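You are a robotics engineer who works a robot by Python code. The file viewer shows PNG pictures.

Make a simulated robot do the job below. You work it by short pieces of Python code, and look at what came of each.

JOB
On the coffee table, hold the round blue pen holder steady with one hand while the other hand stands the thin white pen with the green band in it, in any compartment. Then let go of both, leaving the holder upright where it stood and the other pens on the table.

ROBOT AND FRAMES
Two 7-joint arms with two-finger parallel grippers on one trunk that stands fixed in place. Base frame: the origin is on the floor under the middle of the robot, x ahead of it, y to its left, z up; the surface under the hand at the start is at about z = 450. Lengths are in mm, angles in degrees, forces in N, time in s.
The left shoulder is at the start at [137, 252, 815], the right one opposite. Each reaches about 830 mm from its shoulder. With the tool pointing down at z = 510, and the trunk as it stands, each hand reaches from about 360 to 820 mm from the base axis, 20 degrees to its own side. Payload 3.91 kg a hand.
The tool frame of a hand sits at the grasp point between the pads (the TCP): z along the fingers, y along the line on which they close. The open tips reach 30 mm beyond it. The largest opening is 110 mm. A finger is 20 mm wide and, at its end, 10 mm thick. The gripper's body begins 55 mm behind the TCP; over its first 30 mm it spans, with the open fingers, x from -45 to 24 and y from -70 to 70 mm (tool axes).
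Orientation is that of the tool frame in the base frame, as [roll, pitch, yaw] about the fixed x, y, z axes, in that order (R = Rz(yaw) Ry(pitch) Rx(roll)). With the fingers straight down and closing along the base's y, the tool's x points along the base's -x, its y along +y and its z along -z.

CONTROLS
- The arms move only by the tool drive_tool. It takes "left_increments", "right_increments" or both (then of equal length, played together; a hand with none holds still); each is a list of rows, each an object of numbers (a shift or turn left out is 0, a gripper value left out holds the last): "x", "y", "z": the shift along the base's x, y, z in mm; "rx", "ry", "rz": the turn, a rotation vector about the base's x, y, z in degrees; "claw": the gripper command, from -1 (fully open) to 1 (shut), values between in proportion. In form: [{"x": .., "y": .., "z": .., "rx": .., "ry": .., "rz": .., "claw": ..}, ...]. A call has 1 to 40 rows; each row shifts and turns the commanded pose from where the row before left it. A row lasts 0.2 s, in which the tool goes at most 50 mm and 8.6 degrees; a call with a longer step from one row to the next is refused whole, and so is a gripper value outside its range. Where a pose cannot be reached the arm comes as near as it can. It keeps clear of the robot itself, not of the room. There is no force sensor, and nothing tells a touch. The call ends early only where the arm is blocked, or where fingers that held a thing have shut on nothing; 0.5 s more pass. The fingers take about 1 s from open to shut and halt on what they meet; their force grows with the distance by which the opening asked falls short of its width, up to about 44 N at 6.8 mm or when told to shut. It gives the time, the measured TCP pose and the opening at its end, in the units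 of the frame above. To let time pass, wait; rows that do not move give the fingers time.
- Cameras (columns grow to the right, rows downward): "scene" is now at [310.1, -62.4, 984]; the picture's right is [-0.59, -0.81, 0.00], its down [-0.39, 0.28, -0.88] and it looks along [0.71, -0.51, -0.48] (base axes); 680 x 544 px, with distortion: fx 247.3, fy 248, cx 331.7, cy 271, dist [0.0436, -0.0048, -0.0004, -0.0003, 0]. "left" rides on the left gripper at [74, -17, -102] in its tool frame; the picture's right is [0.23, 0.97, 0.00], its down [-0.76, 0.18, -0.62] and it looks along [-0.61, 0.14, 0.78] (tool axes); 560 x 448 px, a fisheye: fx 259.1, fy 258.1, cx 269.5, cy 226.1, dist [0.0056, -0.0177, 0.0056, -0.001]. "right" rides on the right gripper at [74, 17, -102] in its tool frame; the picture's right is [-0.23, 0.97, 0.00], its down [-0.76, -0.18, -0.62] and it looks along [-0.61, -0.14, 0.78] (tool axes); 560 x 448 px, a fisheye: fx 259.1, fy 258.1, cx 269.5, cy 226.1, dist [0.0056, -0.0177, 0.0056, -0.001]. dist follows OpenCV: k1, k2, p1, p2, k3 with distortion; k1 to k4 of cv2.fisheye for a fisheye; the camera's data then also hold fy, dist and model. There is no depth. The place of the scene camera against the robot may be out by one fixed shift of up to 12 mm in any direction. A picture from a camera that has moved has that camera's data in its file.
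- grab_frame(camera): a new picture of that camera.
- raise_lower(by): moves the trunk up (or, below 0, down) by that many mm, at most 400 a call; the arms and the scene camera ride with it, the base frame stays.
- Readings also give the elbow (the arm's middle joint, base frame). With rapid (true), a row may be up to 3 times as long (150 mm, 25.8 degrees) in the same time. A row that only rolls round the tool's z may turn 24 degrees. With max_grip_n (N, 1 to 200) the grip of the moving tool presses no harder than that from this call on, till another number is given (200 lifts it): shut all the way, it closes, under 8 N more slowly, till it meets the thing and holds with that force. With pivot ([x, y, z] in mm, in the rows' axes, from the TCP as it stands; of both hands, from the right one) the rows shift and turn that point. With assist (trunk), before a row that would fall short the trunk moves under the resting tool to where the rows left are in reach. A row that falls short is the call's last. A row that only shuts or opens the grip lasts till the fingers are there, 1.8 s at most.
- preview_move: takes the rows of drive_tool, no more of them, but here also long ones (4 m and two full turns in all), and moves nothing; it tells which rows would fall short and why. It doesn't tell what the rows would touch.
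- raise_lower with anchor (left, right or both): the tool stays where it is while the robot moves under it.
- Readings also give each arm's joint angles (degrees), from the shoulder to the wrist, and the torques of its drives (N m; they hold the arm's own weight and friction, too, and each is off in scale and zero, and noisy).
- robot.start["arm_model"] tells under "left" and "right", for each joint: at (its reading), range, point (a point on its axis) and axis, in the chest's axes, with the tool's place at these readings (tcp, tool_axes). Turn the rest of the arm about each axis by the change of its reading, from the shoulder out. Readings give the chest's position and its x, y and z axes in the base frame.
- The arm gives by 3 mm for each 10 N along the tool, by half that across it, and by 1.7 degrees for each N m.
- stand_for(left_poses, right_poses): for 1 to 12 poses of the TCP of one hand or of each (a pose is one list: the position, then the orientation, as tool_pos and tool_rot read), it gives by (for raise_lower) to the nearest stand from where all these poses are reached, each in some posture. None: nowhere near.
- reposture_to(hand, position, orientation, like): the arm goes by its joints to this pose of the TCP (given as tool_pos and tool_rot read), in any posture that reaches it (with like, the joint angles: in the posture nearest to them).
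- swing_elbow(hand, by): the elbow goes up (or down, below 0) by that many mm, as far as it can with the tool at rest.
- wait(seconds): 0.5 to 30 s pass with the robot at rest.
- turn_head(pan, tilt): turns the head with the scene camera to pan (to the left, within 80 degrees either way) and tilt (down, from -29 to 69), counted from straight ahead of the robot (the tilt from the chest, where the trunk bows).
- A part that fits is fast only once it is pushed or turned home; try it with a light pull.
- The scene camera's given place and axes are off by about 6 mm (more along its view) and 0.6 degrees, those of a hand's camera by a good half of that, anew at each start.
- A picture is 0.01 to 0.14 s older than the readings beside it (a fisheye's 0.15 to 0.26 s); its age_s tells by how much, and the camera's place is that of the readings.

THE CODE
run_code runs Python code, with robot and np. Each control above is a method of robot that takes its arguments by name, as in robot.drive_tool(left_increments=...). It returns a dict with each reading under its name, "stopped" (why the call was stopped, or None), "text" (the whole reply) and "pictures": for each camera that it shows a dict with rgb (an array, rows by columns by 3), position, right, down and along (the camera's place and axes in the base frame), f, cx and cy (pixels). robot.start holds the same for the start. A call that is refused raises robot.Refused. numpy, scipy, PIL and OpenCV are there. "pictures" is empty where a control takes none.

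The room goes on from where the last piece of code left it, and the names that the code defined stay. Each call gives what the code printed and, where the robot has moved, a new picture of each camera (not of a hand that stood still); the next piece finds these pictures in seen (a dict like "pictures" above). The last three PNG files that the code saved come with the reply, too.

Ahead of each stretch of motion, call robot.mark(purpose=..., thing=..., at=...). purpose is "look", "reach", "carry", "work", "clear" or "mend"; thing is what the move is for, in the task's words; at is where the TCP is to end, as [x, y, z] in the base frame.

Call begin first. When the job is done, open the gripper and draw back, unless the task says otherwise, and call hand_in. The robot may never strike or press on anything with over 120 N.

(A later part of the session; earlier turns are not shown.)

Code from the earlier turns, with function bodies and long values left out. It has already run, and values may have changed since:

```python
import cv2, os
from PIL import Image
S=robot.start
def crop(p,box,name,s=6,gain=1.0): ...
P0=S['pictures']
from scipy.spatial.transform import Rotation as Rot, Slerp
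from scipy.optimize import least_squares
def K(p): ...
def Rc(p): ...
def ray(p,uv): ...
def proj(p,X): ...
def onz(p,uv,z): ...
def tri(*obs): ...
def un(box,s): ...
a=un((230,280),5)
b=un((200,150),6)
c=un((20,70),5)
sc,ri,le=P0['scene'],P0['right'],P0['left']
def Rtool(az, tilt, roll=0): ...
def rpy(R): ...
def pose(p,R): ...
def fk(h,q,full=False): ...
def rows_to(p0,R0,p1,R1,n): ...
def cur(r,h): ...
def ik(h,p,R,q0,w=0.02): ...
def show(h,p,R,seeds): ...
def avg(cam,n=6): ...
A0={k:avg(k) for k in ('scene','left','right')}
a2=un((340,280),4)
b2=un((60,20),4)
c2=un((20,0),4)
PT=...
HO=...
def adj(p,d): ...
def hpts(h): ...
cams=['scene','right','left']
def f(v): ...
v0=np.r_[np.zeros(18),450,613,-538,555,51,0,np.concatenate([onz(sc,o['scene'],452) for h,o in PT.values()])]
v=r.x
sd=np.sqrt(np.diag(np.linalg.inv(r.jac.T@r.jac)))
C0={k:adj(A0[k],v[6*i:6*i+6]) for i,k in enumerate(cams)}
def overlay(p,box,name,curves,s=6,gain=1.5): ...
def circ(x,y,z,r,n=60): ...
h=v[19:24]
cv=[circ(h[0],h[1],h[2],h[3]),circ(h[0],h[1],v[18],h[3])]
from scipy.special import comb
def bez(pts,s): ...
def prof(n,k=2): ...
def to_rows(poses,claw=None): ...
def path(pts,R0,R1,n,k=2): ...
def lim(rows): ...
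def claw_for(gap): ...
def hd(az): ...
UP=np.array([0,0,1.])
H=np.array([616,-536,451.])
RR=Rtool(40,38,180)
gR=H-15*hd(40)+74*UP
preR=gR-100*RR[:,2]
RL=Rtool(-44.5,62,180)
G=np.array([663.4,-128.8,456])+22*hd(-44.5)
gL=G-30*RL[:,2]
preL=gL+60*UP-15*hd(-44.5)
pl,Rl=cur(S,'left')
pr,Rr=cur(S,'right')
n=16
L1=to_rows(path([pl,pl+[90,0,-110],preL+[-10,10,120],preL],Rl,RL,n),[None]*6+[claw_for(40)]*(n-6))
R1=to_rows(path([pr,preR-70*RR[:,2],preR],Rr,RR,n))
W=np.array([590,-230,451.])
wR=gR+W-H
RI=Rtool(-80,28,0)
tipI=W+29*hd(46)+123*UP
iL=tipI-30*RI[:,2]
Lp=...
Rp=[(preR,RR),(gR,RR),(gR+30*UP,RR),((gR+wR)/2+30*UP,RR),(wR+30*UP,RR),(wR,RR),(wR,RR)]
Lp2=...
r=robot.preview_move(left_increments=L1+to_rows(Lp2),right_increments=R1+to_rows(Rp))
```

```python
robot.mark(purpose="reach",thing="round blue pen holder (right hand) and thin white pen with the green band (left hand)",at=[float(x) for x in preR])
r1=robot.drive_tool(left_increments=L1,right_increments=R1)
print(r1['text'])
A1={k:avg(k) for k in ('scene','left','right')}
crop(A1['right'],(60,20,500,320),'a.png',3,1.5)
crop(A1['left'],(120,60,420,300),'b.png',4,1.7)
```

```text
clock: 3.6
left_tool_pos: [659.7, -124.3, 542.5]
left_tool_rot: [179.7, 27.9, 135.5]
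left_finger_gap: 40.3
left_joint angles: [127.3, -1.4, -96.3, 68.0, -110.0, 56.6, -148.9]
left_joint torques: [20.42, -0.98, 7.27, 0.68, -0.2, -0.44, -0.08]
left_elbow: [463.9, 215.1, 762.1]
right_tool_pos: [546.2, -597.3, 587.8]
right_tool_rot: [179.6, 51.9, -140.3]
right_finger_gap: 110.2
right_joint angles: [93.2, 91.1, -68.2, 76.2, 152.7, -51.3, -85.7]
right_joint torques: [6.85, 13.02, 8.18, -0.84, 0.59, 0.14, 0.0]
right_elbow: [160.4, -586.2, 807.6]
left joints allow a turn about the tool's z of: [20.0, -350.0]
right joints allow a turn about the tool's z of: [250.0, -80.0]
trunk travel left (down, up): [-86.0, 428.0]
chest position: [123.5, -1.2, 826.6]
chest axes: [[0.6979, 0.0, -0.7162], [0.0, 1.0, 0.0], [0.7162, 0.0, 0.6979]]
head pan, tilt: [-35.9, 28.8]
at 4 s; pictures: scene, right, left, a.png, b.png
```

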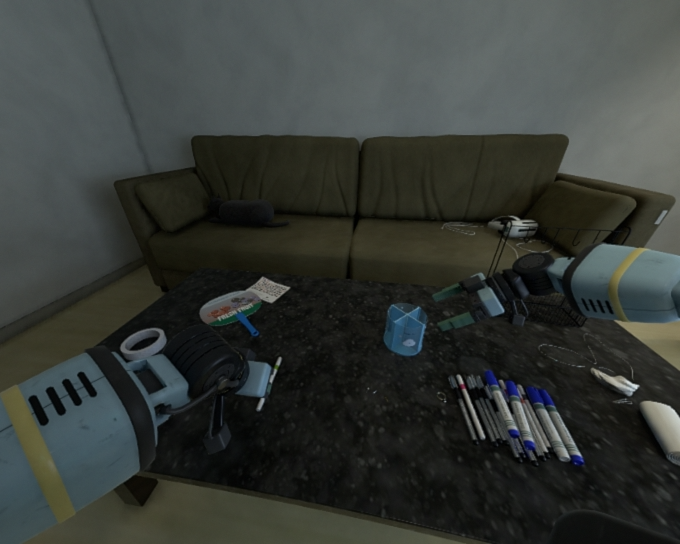

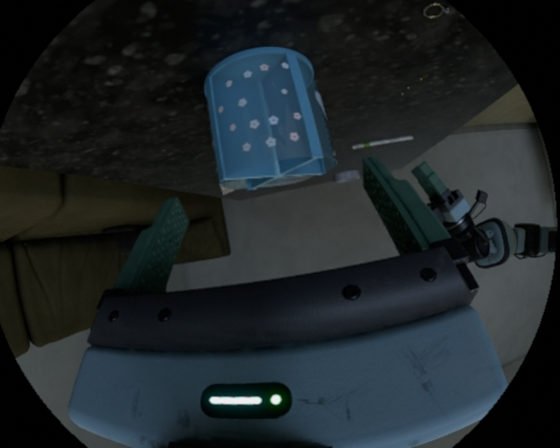

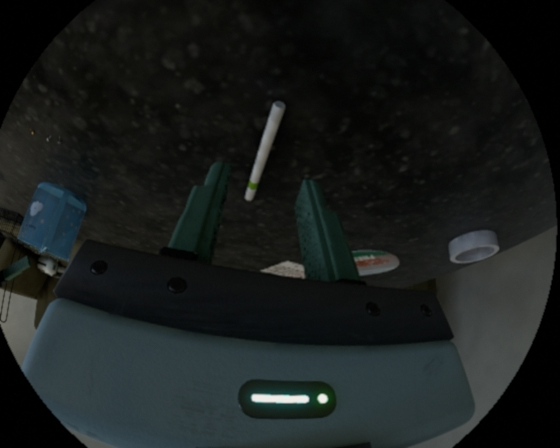

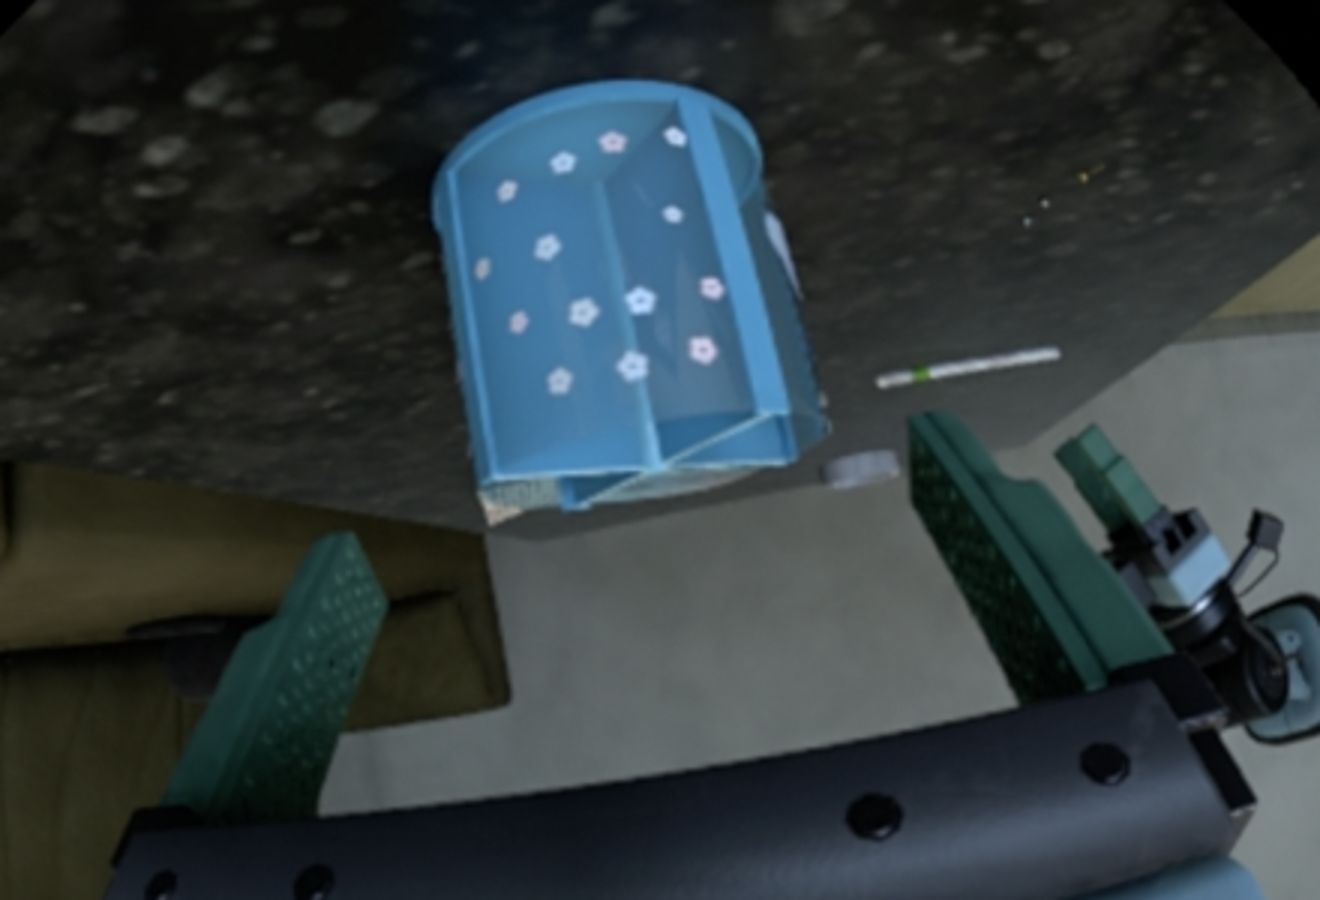

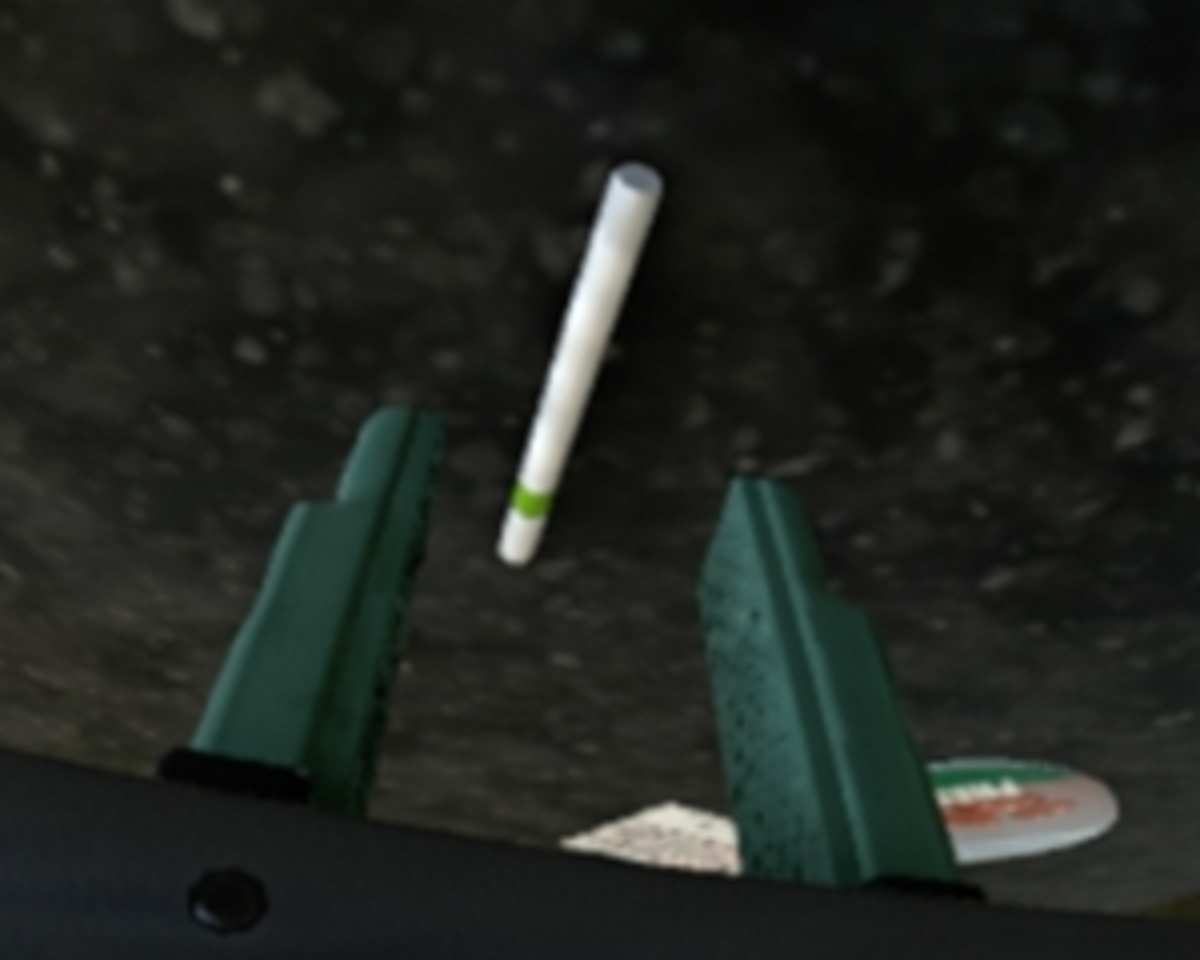

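```python
def tipframe(p,R,gap):
    out=[]
    for s in (-1,1):
        for x in np.linspace(-10,10,9): out.append([x,s*gap/2,30])
        for z in np.linspace(-10,30,12): out+= [[10,s*gap/2,z],[-10,s*gap/2,z]]
        for y in np.linspace(0,10,5): out.append([10,s*(gap/2+y),30])
    return p+np.array(out)@R.T
CT={'left':(np.array([74,-17,-102.]),),'right':(np.array([74,17,-102.]),)}
for h in ('left','right'):
    for rr,A in ((S,A0),(r1,A1)):
        p,R=cur(rr,h);print(h,R.T@(A[h]['position']-p),(R.T@Rc(A[h])).T.ravel()*1000)
print(A1['scene']['position'],A1['scene']['along']*1000)
overlay(A1['right'],(140,35,420,240),'a.png',[tipframe(*cur(r1,'right'),110),circ(616,-536,451,52),circ(616,-536,551,52)],5,1.8)
overlay(A1['left'],(180,90,350,240),'b.png',[tipframe(*cur(r1,'left'),40),np.linspace([663.4,-128.8,456],[766,-229.4,456],20)],8,2)
overlay(A0['left'],(120,130,400,260),'c.png',[tipframe(*cur(S,'left'),110)],5,2)
```

```text
left [  74.61  -16.27 -104.37] [ 223.9   974.61   -1.13 -760.87  174.08 -625.12 -609.05  140.82  780.53]
left [  76.31  -16.69 -103.52] [ 225.67  974.2     2.74 -761.66  178.19 -622.99 -607.4   138.51  782.23]
right [  73.17   17.1  -100.77] [-229.79  973.24    0.64 -761.51 -179.39 -622.84 -606.06 -143.61  782.35]
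right [  74.62   17.81 -101.04] [-226.82  973.93    2.04 -760.48 -175.8  -625.11 -608.46 -143.34  780.53]
[311.1 -62.4 981.2] [ 709.7 -513.3 -482.5]
at 4 s; pictures: a.png, b.png, c.png
```

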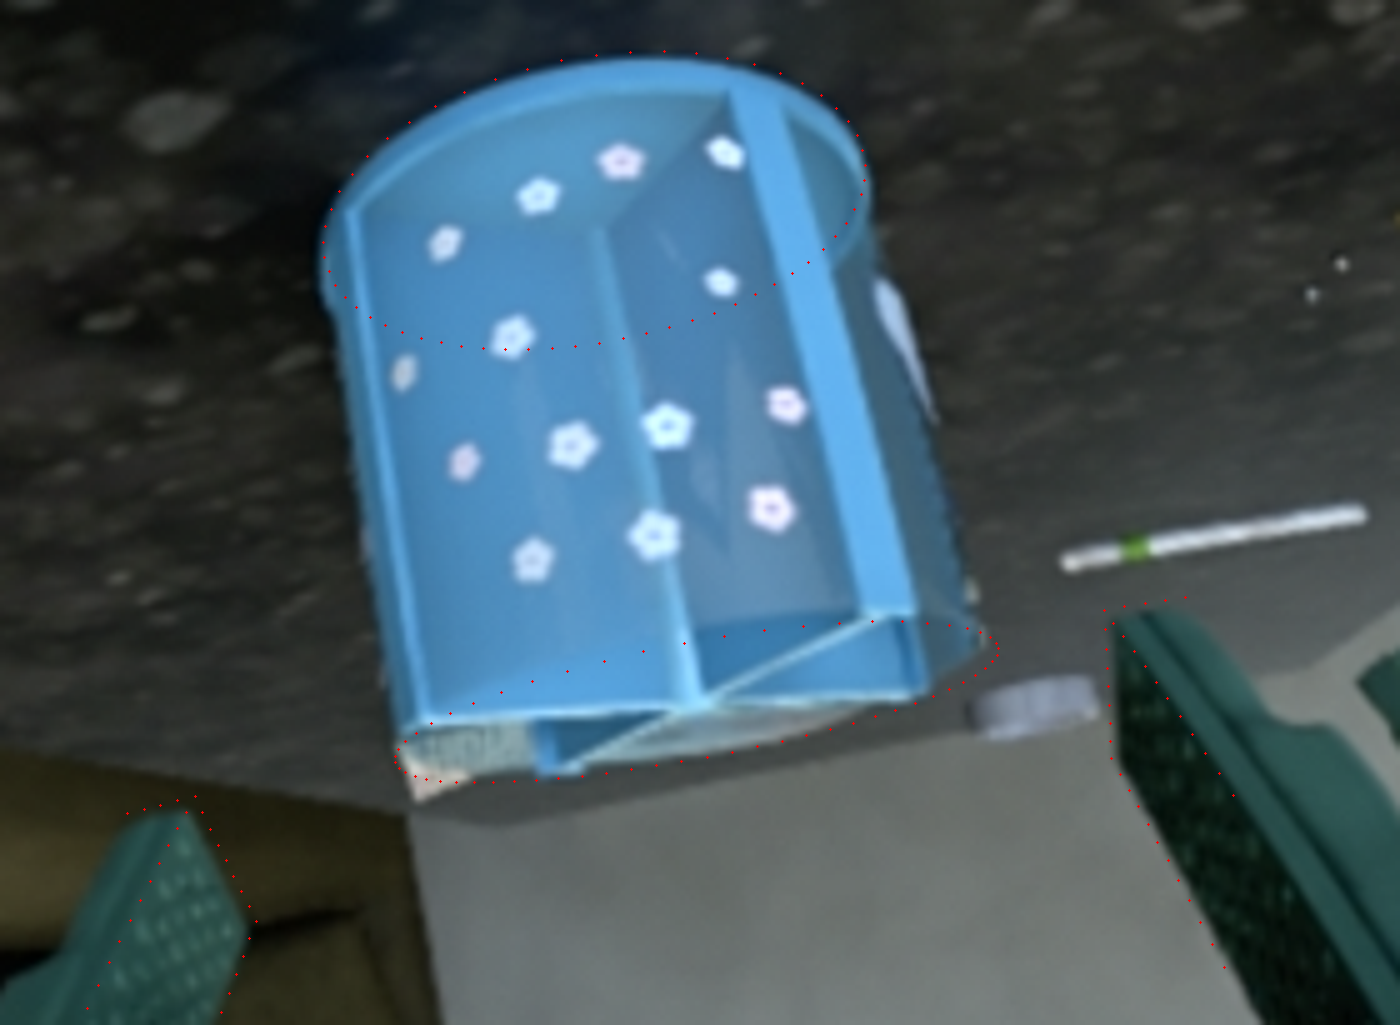

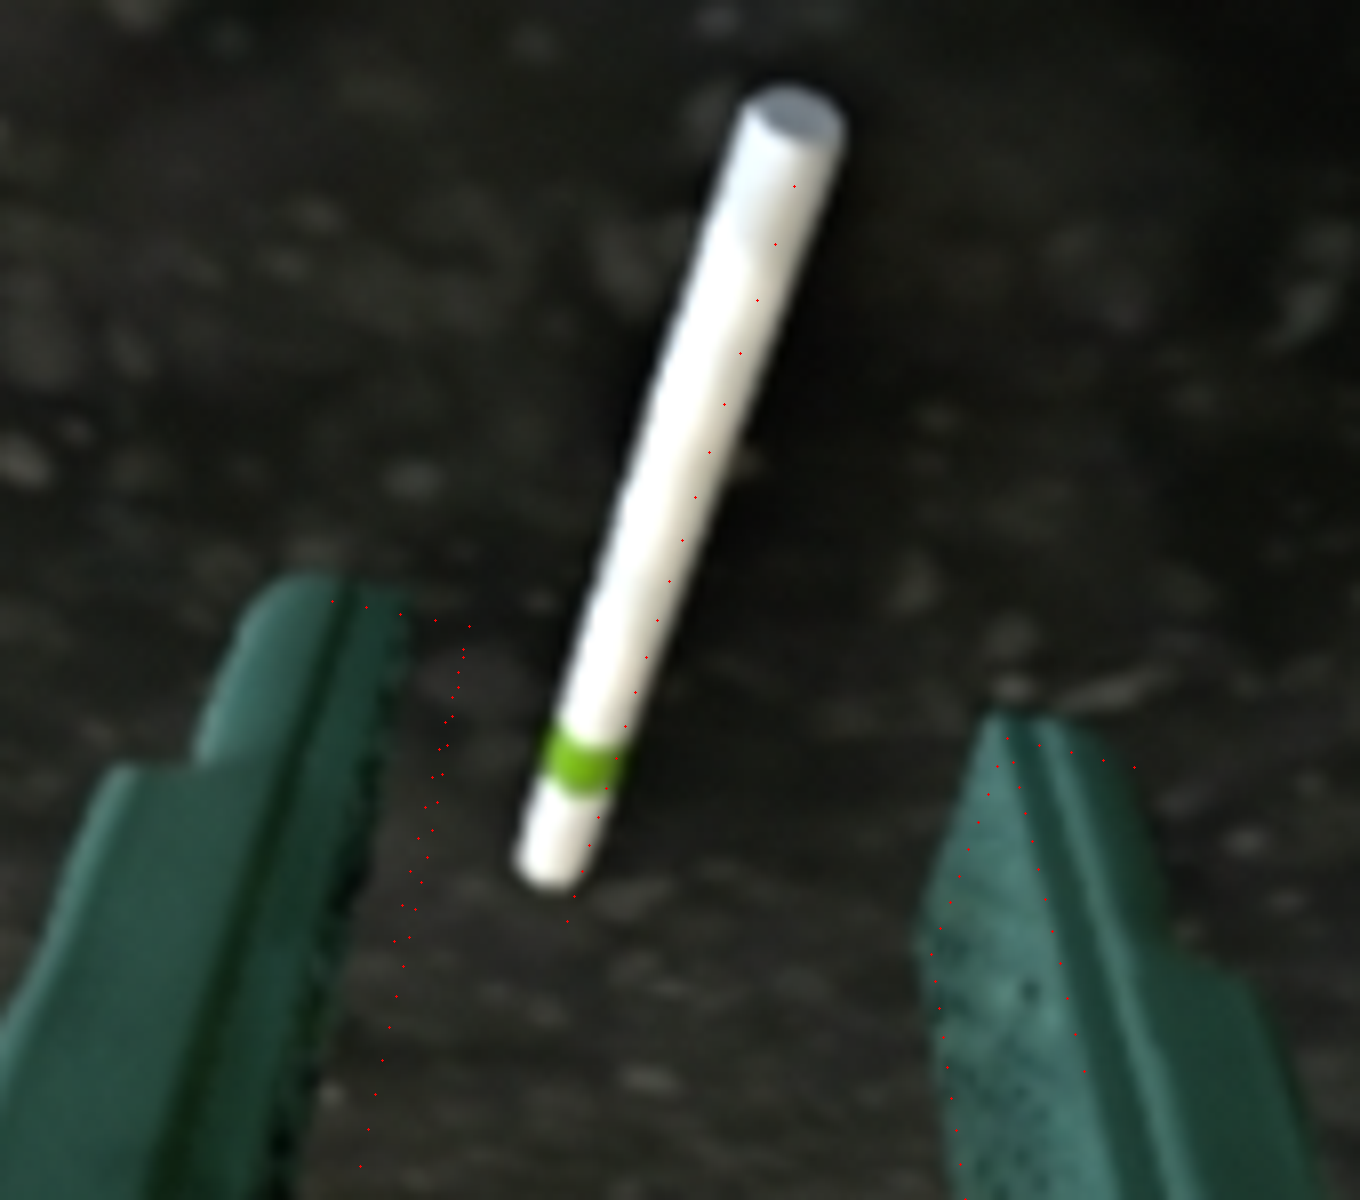

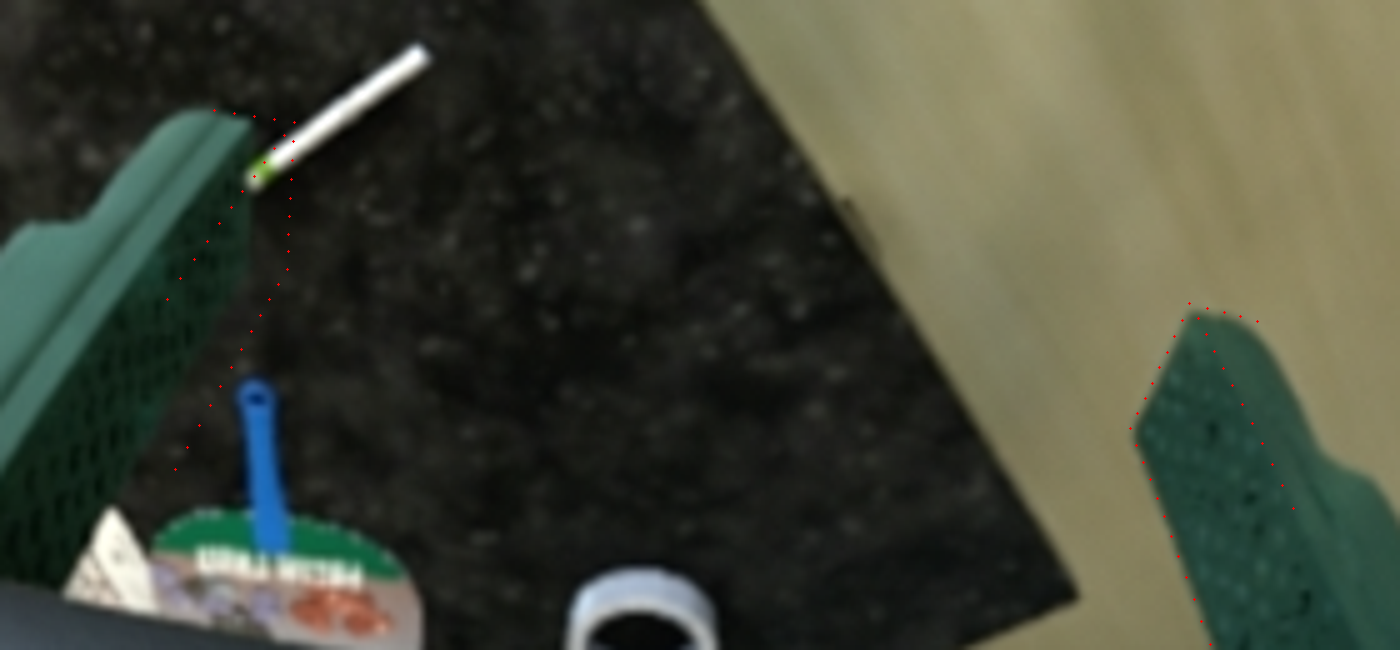

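```python
def orth(M): u,s,vv=np.linalg.svd(M);return u@vv
MN={}
for h,sg in (('left',1),('right',-1)):
    MN[h]=(np.array([74,-17*sg,-102.]),orth(np.array([[.2265*sg,.974,0],[-.761,.177*sg,-.624],[-.6077,.1415*sg,.7814]]).T))
V={'s0':('scene',A0['scene'],S),'s1':('scene',A1['scene'],r1),'l0':('left',A0['left'],S),'l1':('left',A1['left'],r1),'r0':('right',A0['right'],S),'r1':('right',A1['right'],r1)}
ra=un((140,35),5);lb=un((180,90),8);lc=un((120,130),5);ra3=un((60,20),3)
FT={'left':[((10,-55,30),lc(256,120)),((-10,-55,30),lc(247,268)),((10,55,30),lc(1192,308)),((-10,55,30),lc(1131,435)),((10,-20.1,30),lb(420,590)),((10,20.1,30),lb(990,706)),((-10,20.1,30),lb(915,930))],
'right':[((10,-55,30),ra(188,806)),((-10,-55,30),ra(250,932)),((10,55,30),ra(1113,617)),((-10,55,30),ra(1119,767))]}
ren={'scene':'s0','left':'l0','right':'r0'}
Q={n:(h,{ren[k]:uv for k,uv in o.items()}) for n,(h,o) in PT.items() if n!='stud'}
Q['penA']=(5,dict(s0=a(141,657),l0=c(926,351),l1=lb(797,114),r1=ra(1363,514)))
Q['green'][1].update(l1=lb(586,757),r1=ra(1136,548))
Q['penB']=(5,dict(s0=a(253,390),l1=lb(551,868),r1=ra(1063,562)))
Q['gold'][1].update(r1=ra3(1088,175))
Q['ring'][1].update(r1=(434,11))
HQ={ren[k]:v_ for k,v_ in HO.items()};HQ['r1']=[ra(692,708),ra(888,613),ra(915,695),ra(560,772),ra(415,724)]
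def setp(p,pos,R):
    q=dict(p);q['position']=pos;q['right'],q['down'],q['along']=R.T;return q
def rv(d): return cv2.Rodrigues(np.radians(d))[0]
def lg(R): return np.degrees(cv2.Rodrigues(R)[0].ravel())
def unpack(v):
    C={};T={};res=[v[:3]/8,v[3:6]/.5,v[6:9]/3,v[9:12]/.3,v[12:15]/3,v[15:18]/.3]
    M={h:(MN[h][0]+v[o:o+3],rv(v[o+3:o+6])@MN[h][1]) for h,o in (('right',6),('left',12))}
    for i,(n,(k,p,rr)) in enumerate(V.items()):
        d=v[24+6*i:30+6*i]
        if k=='scene':
            C[n]=setp(p,p['position']+v[:3]+d[:3],rv(v[3:6]+d[3:])@Rc(p));res+=[d[:3]/.7,d[3:]/.08]
        else:
            p0,R0=cur(rr,k);pt=p0+d[:3];Rt=rv(d[3:])@R0;T[n]=(pt,Rt)
            res+=[d[:3]/1.,d[3:]/.15,(pt+Rt@MN[k][0]-p['position'])/1.,lg(Rt@MN[k][1]@Rc(p).T)/.15]
            C[n]=setp(p,pt+Rt@M[k][0],Rt@M[k][1])
    for h in M:
        res.append((proj(setp(A0[h],*M[h]),[x for x,u in FT[h]])-[u for x,u in FT[h]]).ravel()/.8)
    return C,T,M,res
def BA(Cinit):
    nv=24+6*len(V);names=list(Q)
    idx={n:[i for i,m in enumerate(names) if n in Q[m][1]] for n in V};uv={n:np.array([Q[names[i]][1][n] for i in idx[n]]) for n in V}
    hi_=[i for i,m in enumerate(names) if Q[m][0] is not None];hh=np.array([Q[names[i]][0] for i in hi_]);hs=np.where(hh==0,.1,1.)
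    def f(v):
        C,T,M,res=unpack(v);X=v[nv:].reshape(-1,3)
        res.append((X[hi_,2]-v[18]-hh)/hs)
        for n in V:
            if idx[n]: res.append((proj(C[n],X[idx[n]])-uv[n]).ravel()/.5)
            if n in HQ: res.append((proj(C[n],hpts(v[19:24]))-HQ[n]).ravel()/.7)
        return np.concatenate(res)
    X0=[onz(Cinit[next(iter(o))],next(iter(o.values())),452) for h,o in Q.values()]
    r=least_squares(f,np.r_[np.zeros(18),451,616,-536,551,52,1,np.zeros(6*len(V)),np.ravel(X0)],loss='soft_l1',f_scale=2,max_nfev=30)
    v=r.x;C,T,M,_=unpack(v);X=dict(zip(names,v[nv:].reshape(-1,3)))
    print('cost',r.cost,len(r.fun)-len(v));print(v[:18].reshape(3,6));print('table',v[18],'holder',v[19:24])
    for n in T: print(n,T[n][0],T[n][0]-cur(V[n][2],V[n][0])[0])
    for n in ('penA','green','penB'): print(n,X[n])
    return v,C,T,M,X
v,C,T,M,X=BA({n:V[n][1] for n in V})
def ortho(p,z,x0=450,x1=900,y0=-450,y1=50,s=1.):
    xs,ys=np.meshgrid(np.arange(x0,x1,s),np.arange(y0,y1,s));u=proj(p,np.stack([xs.ravel(),ys.ravel(),z+0*xs.ravel()],1)).astype(np.float32).reshape(*xs.shape,2)
    return cv2.remap(p['rgb'].mean(2).astype(np.float32),u[...,0],u[...,1],cv2.INTER_CUBIC)
O={n:ortho(C[n],v[18]) for n in ('s0','l0','l1')}
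Image.fromarray(np.clip(np.hstack(list(O.values()))*3,0,255).astype(np.uint8)).save('a.png')
```

```text
cost 34.33040406592196 125
[[ 4.25 -0.79 -9.06  0.19  0.64 -0.22]
 [ 0.84 -0.32  3.16 -0.12 -0.12 -0.31]
 [-2.25  2.25  3.87 -0.43 -0.06 -0.1 ]]
table 448.03558837065384 holder [ 617.18 -534.59  546.5    51.72    1.41]
l0 [499.27 -10.27 949.15] [-0.43  0.53  1.05]
l1 [ 658.81 -123.53  543.15] [-0.89  0.77  0.65]
r0 [ 337.26 -471.66  844.32] [ 1.46  0.34 -0.08]
r1 [ 545.35 -597.22  586.28] [-0.85  0.08 -1.52]
penA [ 663.66 -125.96  453.15]
green [ 740.46 -203.18  453.48]
penB [ 762.44 -225.04  453.25]
at 4 s; pictures: a.png
```

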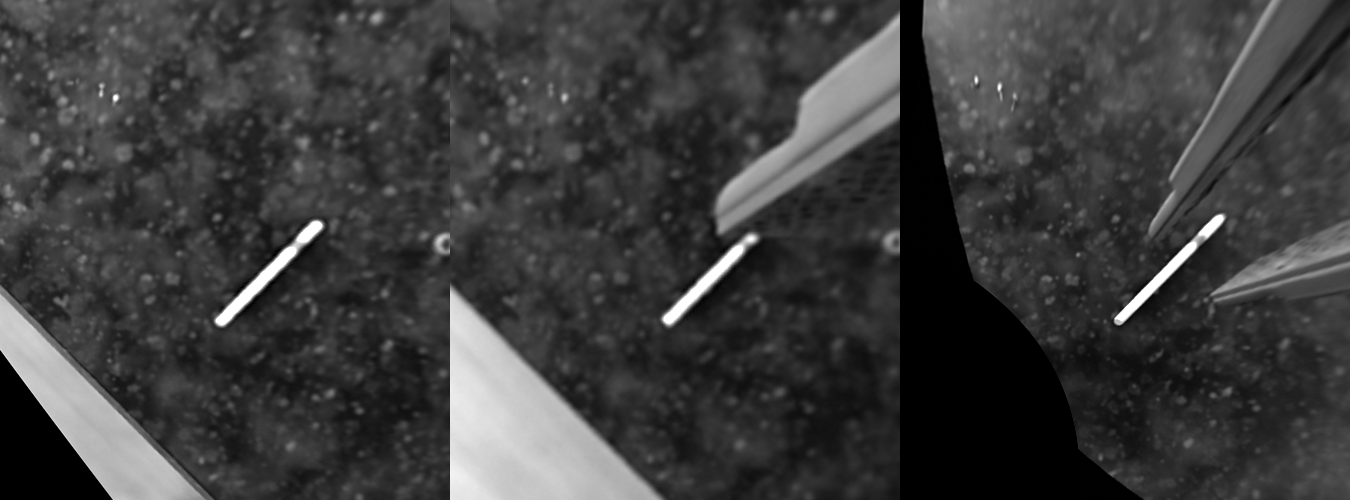

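```python
from scipy.ndimage import gaussian_filter as gf
def bp(o):
    o=np.log(np.clip(o,1,255)+5);return (gf(o,2)-gf(o,8)).astype(np.float32)
def match(C,z,ref,views,box=(330,930,-760,40),step=55,w=22,m=8,thr=.78):
    O={n:ortho(C[n],z,*box) for n in [ref]+views};B={n:bp(o) for n,o in O.items()};out={}
    for j in range(w+m,O[ref].shape[0]-w-m-1,step):
        for i in range(w+m,O[ref].shape[1]-w-m-1,step):
            x,y=box[0]+i,box[2]+j
            if x-y<665 or O[ref][j-w-4:j+w+5,i-w-4:i+w+5].max()>85: continue
            o={ref:proj(C[ref],[x,y,z])[0]}
            for n in views:
                s=cv2.matchTemplate(B[n][j-w-m:j+w+m+1,i-w-m:i+w+m+1],B[ref][j-w:j+w+1,i-w:i+w+1],cv2.TM_CCOEFF_NORMED)
                jj,ii=np.unravel_index(s.argmax(),s.shape)
                if s.max()<thr or not(0<ii<2*m and 0<jj<2*m): continue
                sub=lambda l,c_,r_:.5*(l-r_)/(l-2*c_+r_)
                o[n]=proj(C[n],[x+ii-m+sub(*s[jj,ii-1:ii+2]),y+jj-m+sub(*s[jj-1:jj+2,ii]),z])[0]
            if len(o)>=3: out[f't{x}_{y}']=(0,o)
    return out
mt=match(C,v[18],'s0',['l0','l1','r0','r1'])
print(len(mt),{n:sum(n in o for h,o in mt.values()) for n in V})
Q.update(mt)
v,C,T,M,X=BA(C)
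h=v[19:24]
overlay(C['r1'],(140,35,420,240),'a.png',[tipframe(*T['r1'],110),circ(h[0],h[1],v[18],52.5),circ(h[0],h[1],h[2],50.5),circ(h[0],h[1],512,50.5,120)],5,1.8)
# pen width
for u1,u2,P in ((lb(741,108),lb(849,133),X['penA']),(lb(545,745),lb(628,765),X['green'])):
    o,d1=ray(C['l1'],u1);_,d2=ray(C['l1'],u2);print('dia',np.linalg.norm(d1-d2)*np.linalg.norm(P-o))
```

```text
65 {'s0': 65, 's1': 0, 'l0': 65, 'l1': 41, 'r0': 44, 'r1': 18}
cost 57.91769150327498 461
[[  0.77   0.4  -13.12   0.     0.25  -0.22]
 [  0.68   0.05   3.19  -0.13  -0.07  -0.04]
 [ -2.14   1.72   3.22  -0.55   0.    -0.23]]
table 447.1080052497082 holder [ 617.46 -535.21  545.41   51.81    1.16]
l0 [499.55 -10.43 949.09] [-0.15  0.37  0.99]
l1 [ 658.41 -122.86  544.51] [-1.29  1.44  2.01]
r0 [ 337.83 -471.35  843.93] [ 2.03  0.65 -0.47]
r1 [ 545.12 -597.95  585.43] [-1.08 -0.65 -2.37]
penA [ 664.37 -126.09  452.36]
green [ 741.86 -203.52  452.93]
penB [ 764.17 -225.57  452.64]
dia 9.652483648815494
dia 11.037799769174672
at 4 s; pictures: a.png
```

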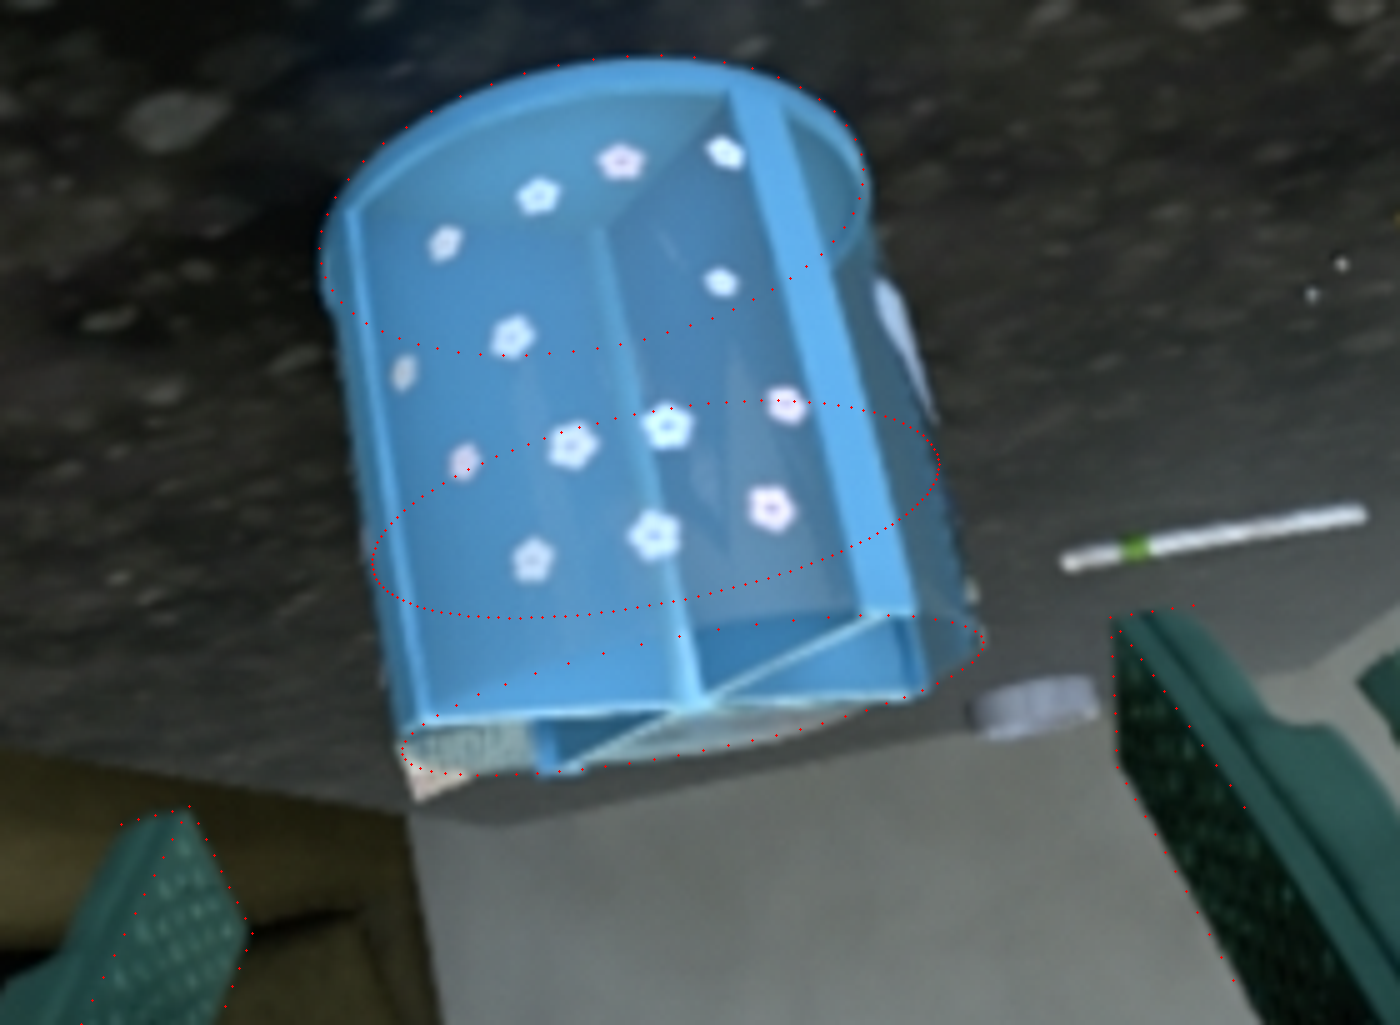

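```python
ZT=v[18];H=np.array([v[19],v[20],ZT]);ZR=v[21]
pA,pB=X['penA'],X['penB'];azp=np.degrees(np.arctan2(*(pB-pA)[1::-1]))
gR=H-15*hd(40);gR[2]=ZR-26
RL=Rtool(azp,62,180);gL=pA+10.75*hd(azp);gL[2]=ZT+1.2+31.2
print(gR,gL,lg(RR@T['r1'][1].T),lg(RL@T['l1'][1].T))
n=8
R2=to_rows(path([T['r1'][0],gR-70*RR[:,2],gR-25*RR[:,2],gR],T['r1'][1],RR,n))
L2=to_rows(path([T['l1'][0],gL+20*UP,gL],T['l1'][1],RL,n),[claw_for(28)]*n)
pv=robot.preview_move(left_increments=L2,right_increments=R2)['text'];print(pv)
assert pv.startswith('every')
robot.mark(purpose="reach",thing="round blue pen holder (right hand) and thin white pen with the green band (left hand)",at=[float(x) for x in gR])
r2=robot.drive_tool(left_increments=L2,right_increments=R2);print(r2['text'])
A2={k:avg(k) for k in ('scene','left','right')}
def hcam(h,p,pt,Rt): return setp(p,pt+Rt@M[h][0],Rt@M[h][1])
overlay(hcam('left',A2['left'],gL,RL),(190,110,350,270),'a.png',[tipframe(gL,RL,28),np.linspace(pA,pB,20)],7,2)
overlay(hcam('right',A2['right'],gR,RR),(90,20,470,330),'b.png',[circ(*H,52.5),circ(H[0],H[1],508,50.5,120)],3,1.5)
```

```text
[ 605.97 -544.85  519.41] [ 671.98 -133.68  479.51] [-0.07 -0.38  0.13] [-0.2   0.06 -0.59]
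every row is in reach
clock: 5.7
left_tool_pos: [673.0, -135.1, 480.9]
left_tool_rot: [-179.9, 28.5, 135.0]
left_finger_gap: 28.0
left_joint angles: [120.7, -6.6, -98.0, 55.3, -110.5, 49.9, -155.6]
left_joint torques: [16.86, -1.63, 3.91, 0.53, -0.08, -0.22, 0.0]
left_elbow: [452.9, 184.5, 724.1]
right_tool_pos: [606.0, -541.8, 520.4]
right_tool_rot: [-179.5, 52.1, -139.8]
right_finger_gap: 110.2
right_joint angles: [92.0, 78.4, -67.9, 72.6, 146.3, -42.8, -83.1]
right_joint torques: [9.71, 12.31, 8.08, 0.07, 0.53, 0.21, -0.01]
right_elbow: [213.5, -572.3, 756.9]
left joints allow a turn about the tool's z of: [10.0, -350.0]
right joints allow a turn about the tool's z of: [260.0, -90.0]
trunk travel left (down, up): [-86.0, 428.0]
chest position: [123.2, -0.4, 826.2]
chest axes: [[0.6985, -0.0001, -0.7156], [0.0, 1.0, -0.0001], [0.7156, 0.0001, 0.6985]]
head pan, tilt: [-35.9, 28.8]
at 6 s; pictures: scene, right, left, a.png, b.png
```

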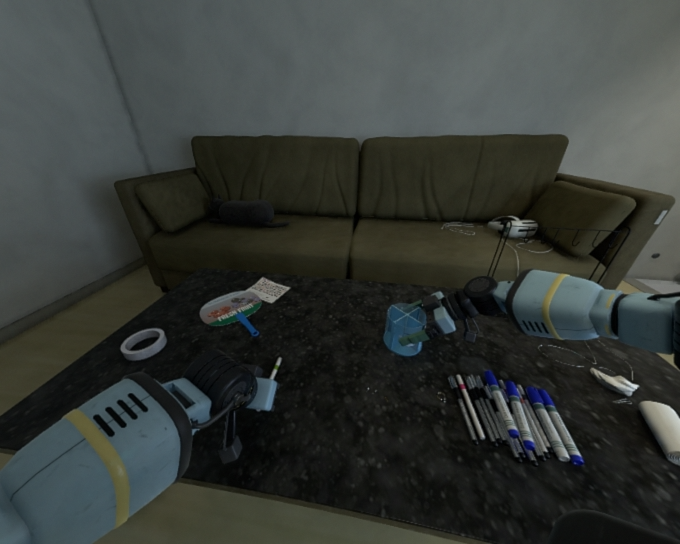

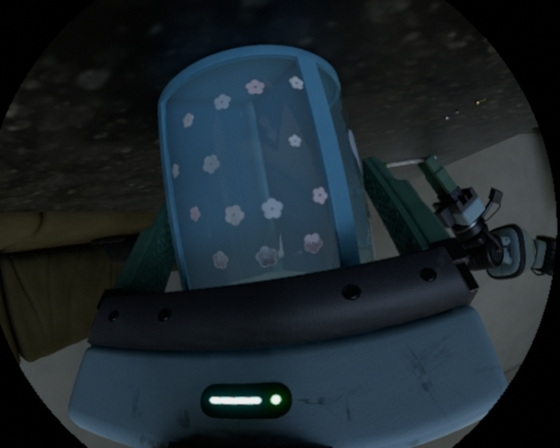

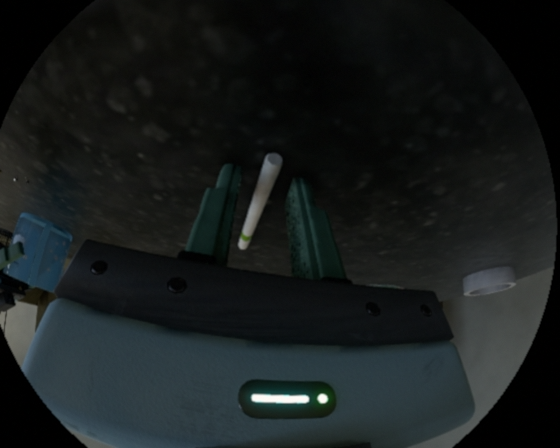

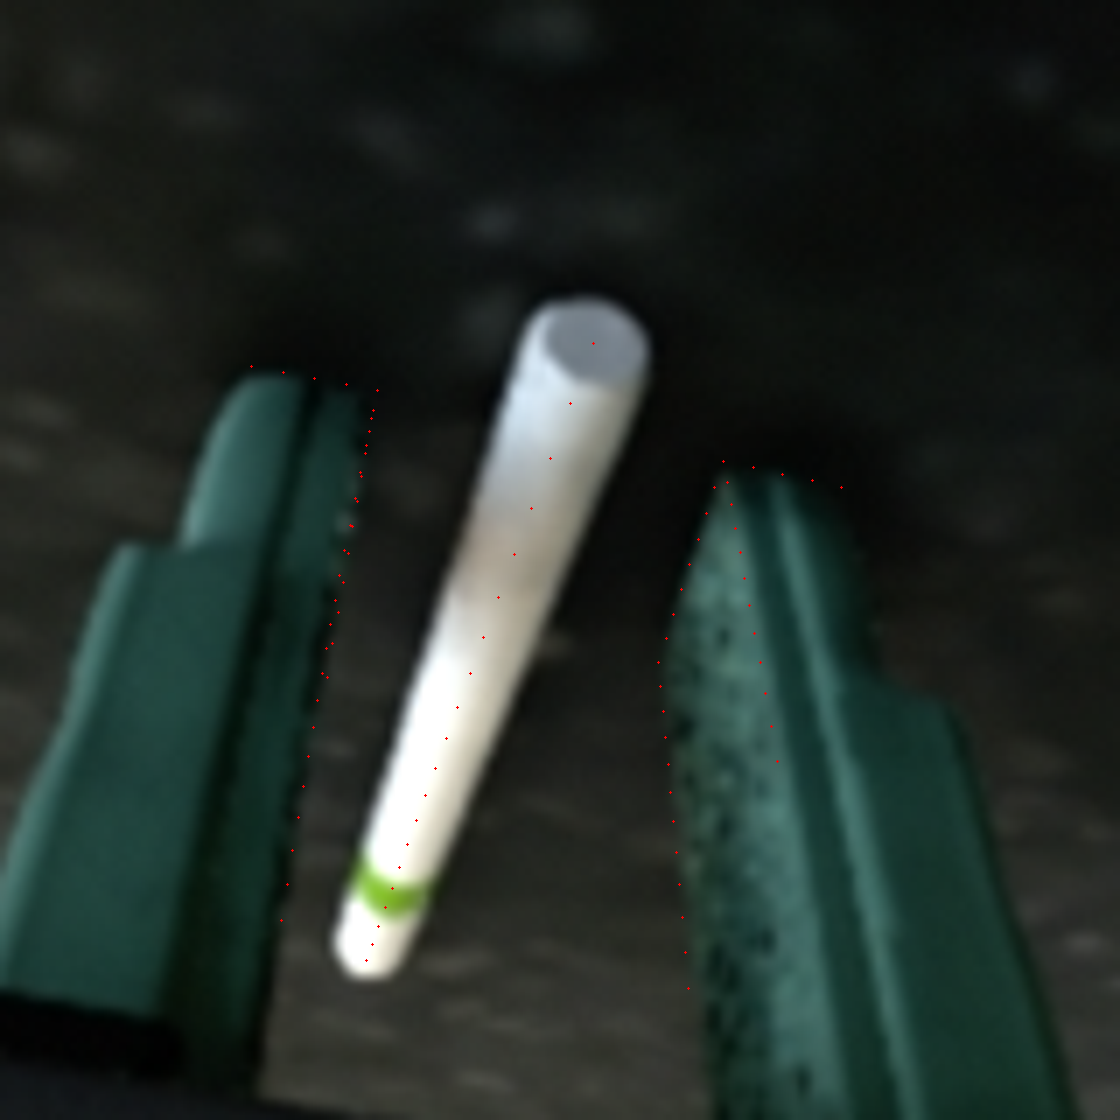

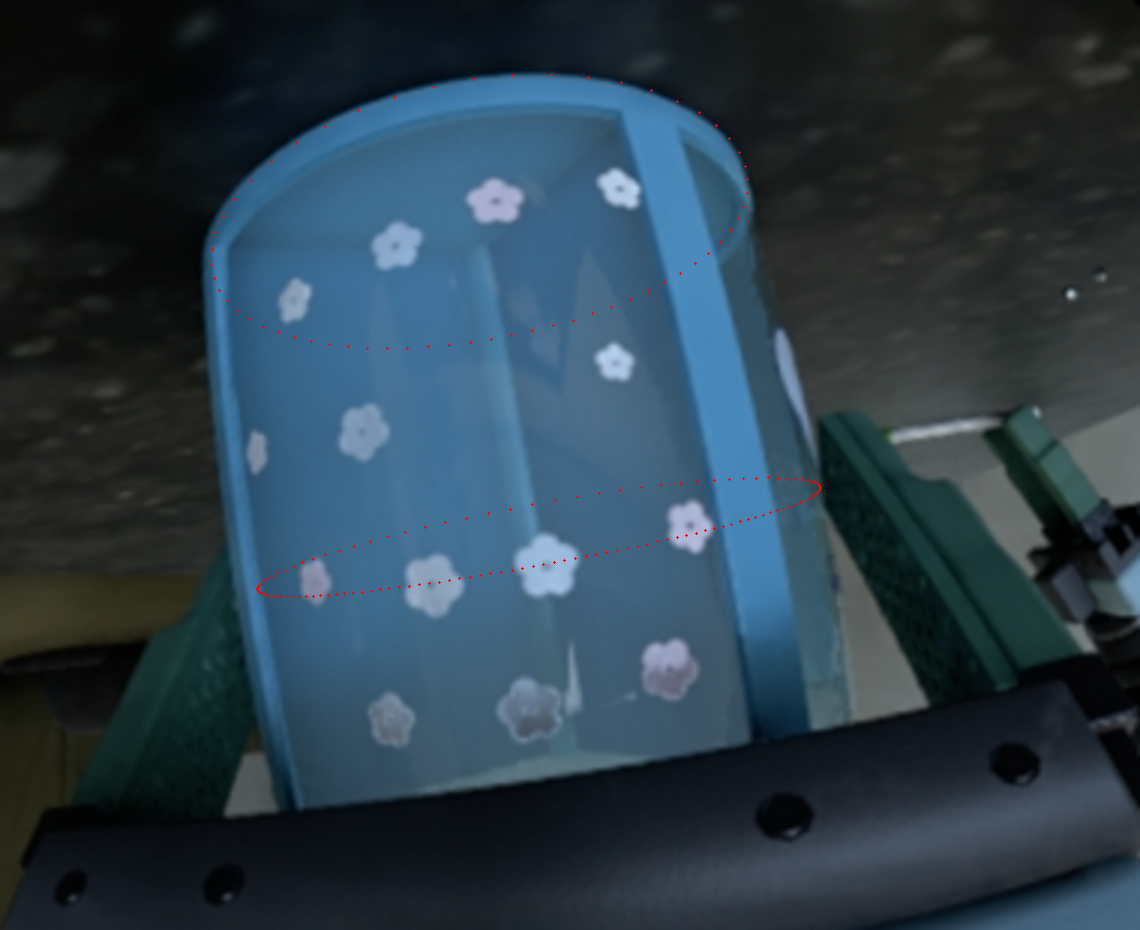

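```python
robot.mark(purpose="reach",thing="round blue pen holder",at=[float(x) for x in gR])
r3=robot.drive_tool(right_increments=[dict(claw=1)],max_grip_n=16);print(r3['text'])
gL2=gL+2*UP
robot.mark(purpose="reach",thing="thin white pen with the green band",at=[float(x) for x in gL2])
r4=robot.drive_tool(left_increments=[dict(z=2,claw=claw_for(20)),dict(claw=1)],max_grip_n=35);print(r4['text'])
A4={k:avg(k) for k in ('scene','left','right')}
overlay(hcam('left',A4['left'],gL,RL),(190,110,350,270),'a.png',[tipframe(gL,RL,r4['left_finger_gap']),np.linspace(pA,pB,20)],6,2)
overlay(hcam('right',A4['right'],gR,RR),(90,20,470,330),'b.png',[circ(*H,52.5),circ(H[0],H[1],508,50.5,120)],3,1.5)
crop(A4['right'],(370,130,470,210),'c.png',10,1.8)
```

```text
clock: 6.8
left_tool_pos: [673.0, -135.1, 480.9]
left_tool_rot: [-179.9, 28.5, 135.0]
left_finger_gap: 28.0
left_joint angles: [120.8, -6.6, -98.1, 55.3, -110.6, 49.9, -155.5]
left_joint torques: [16.64, -1.4, 4.46, 0.67, 0.0, -0.22, -0.04]
left_elbow: [452.9, 184.5, 724.1]
right_tool_pos: [605.7, -542.1, 520.8]
right_tool_rot: [-179.3, 52.2, -139.6]
right_finger_gap: 104.2
right_joint angles: [91.9, 78.5, -67.8, 72.6, 146.5, -42.7, -83.2]
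right_joint torques: [8.54, 11.92, 7.42, 0.11, 0.34, 0.03, -0.01]
right_elbow: [213.7, -574.5, 754.9]
right joints allow a turn about the tool's z of: [260.0, -90.0]
trunk travel left (down, up): [-86.0, 428.0]
chest position: [123.2, -0.3, 826.2]
chest axes: [[0.6985, -0.0002, -0.7156], [0.0, 1.0, -0.0002], [0.7156, 0.0002, 0.6985]]
head pan, tilt: [-35.9, 28.8]
clock: 7.8
left_tool_pos: [672.8, -135.6, 481.0]
left_tool_rot: [179.9, 28.2, 134.7]
left_finger_gap: 7.6
left_joint angles: [120.8, -6.8, -98.1, 55.1, -110.3, 50.1, -155.9]
left_joint torques: [18.91, -1.37, 5.16, 0.85, -0.19, -0.2, -0.06]
left_elbow: [449.5, 183.3, 722.5]
right_tool_pos: [605.5, -542.1, 520.8]
right_tool_rot: [-179.4, 52.4, -139.6]
right_finger_gap: 104.2
right_joint angles: [91.8, 78.5, -67.8, 72.7, 146.6, -42.7, -83.2]
right_joint torques: [8.41, 11.12, 7.16, -0.57, 0.19, 0.04, -0.02]
right_elbow: [213.7, -574.5, 754.9]
left joints allow a turn about the tool's z of: [10.0, -350.0]
trunk travel left (down, up): [-86.0, 428.0]
chest position: [123.5, -0.4, 826.1]
chest axes: [[0.6982, -0.0001, -0.7159], [0.0, 1.0, -0.0002], [0.7159, 0.0001, 0.6982]]
head pan, tilt: [-35.9, 28.8]
at 8 s; pictures: scene, right, left, a.png, b.png, c.png
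```

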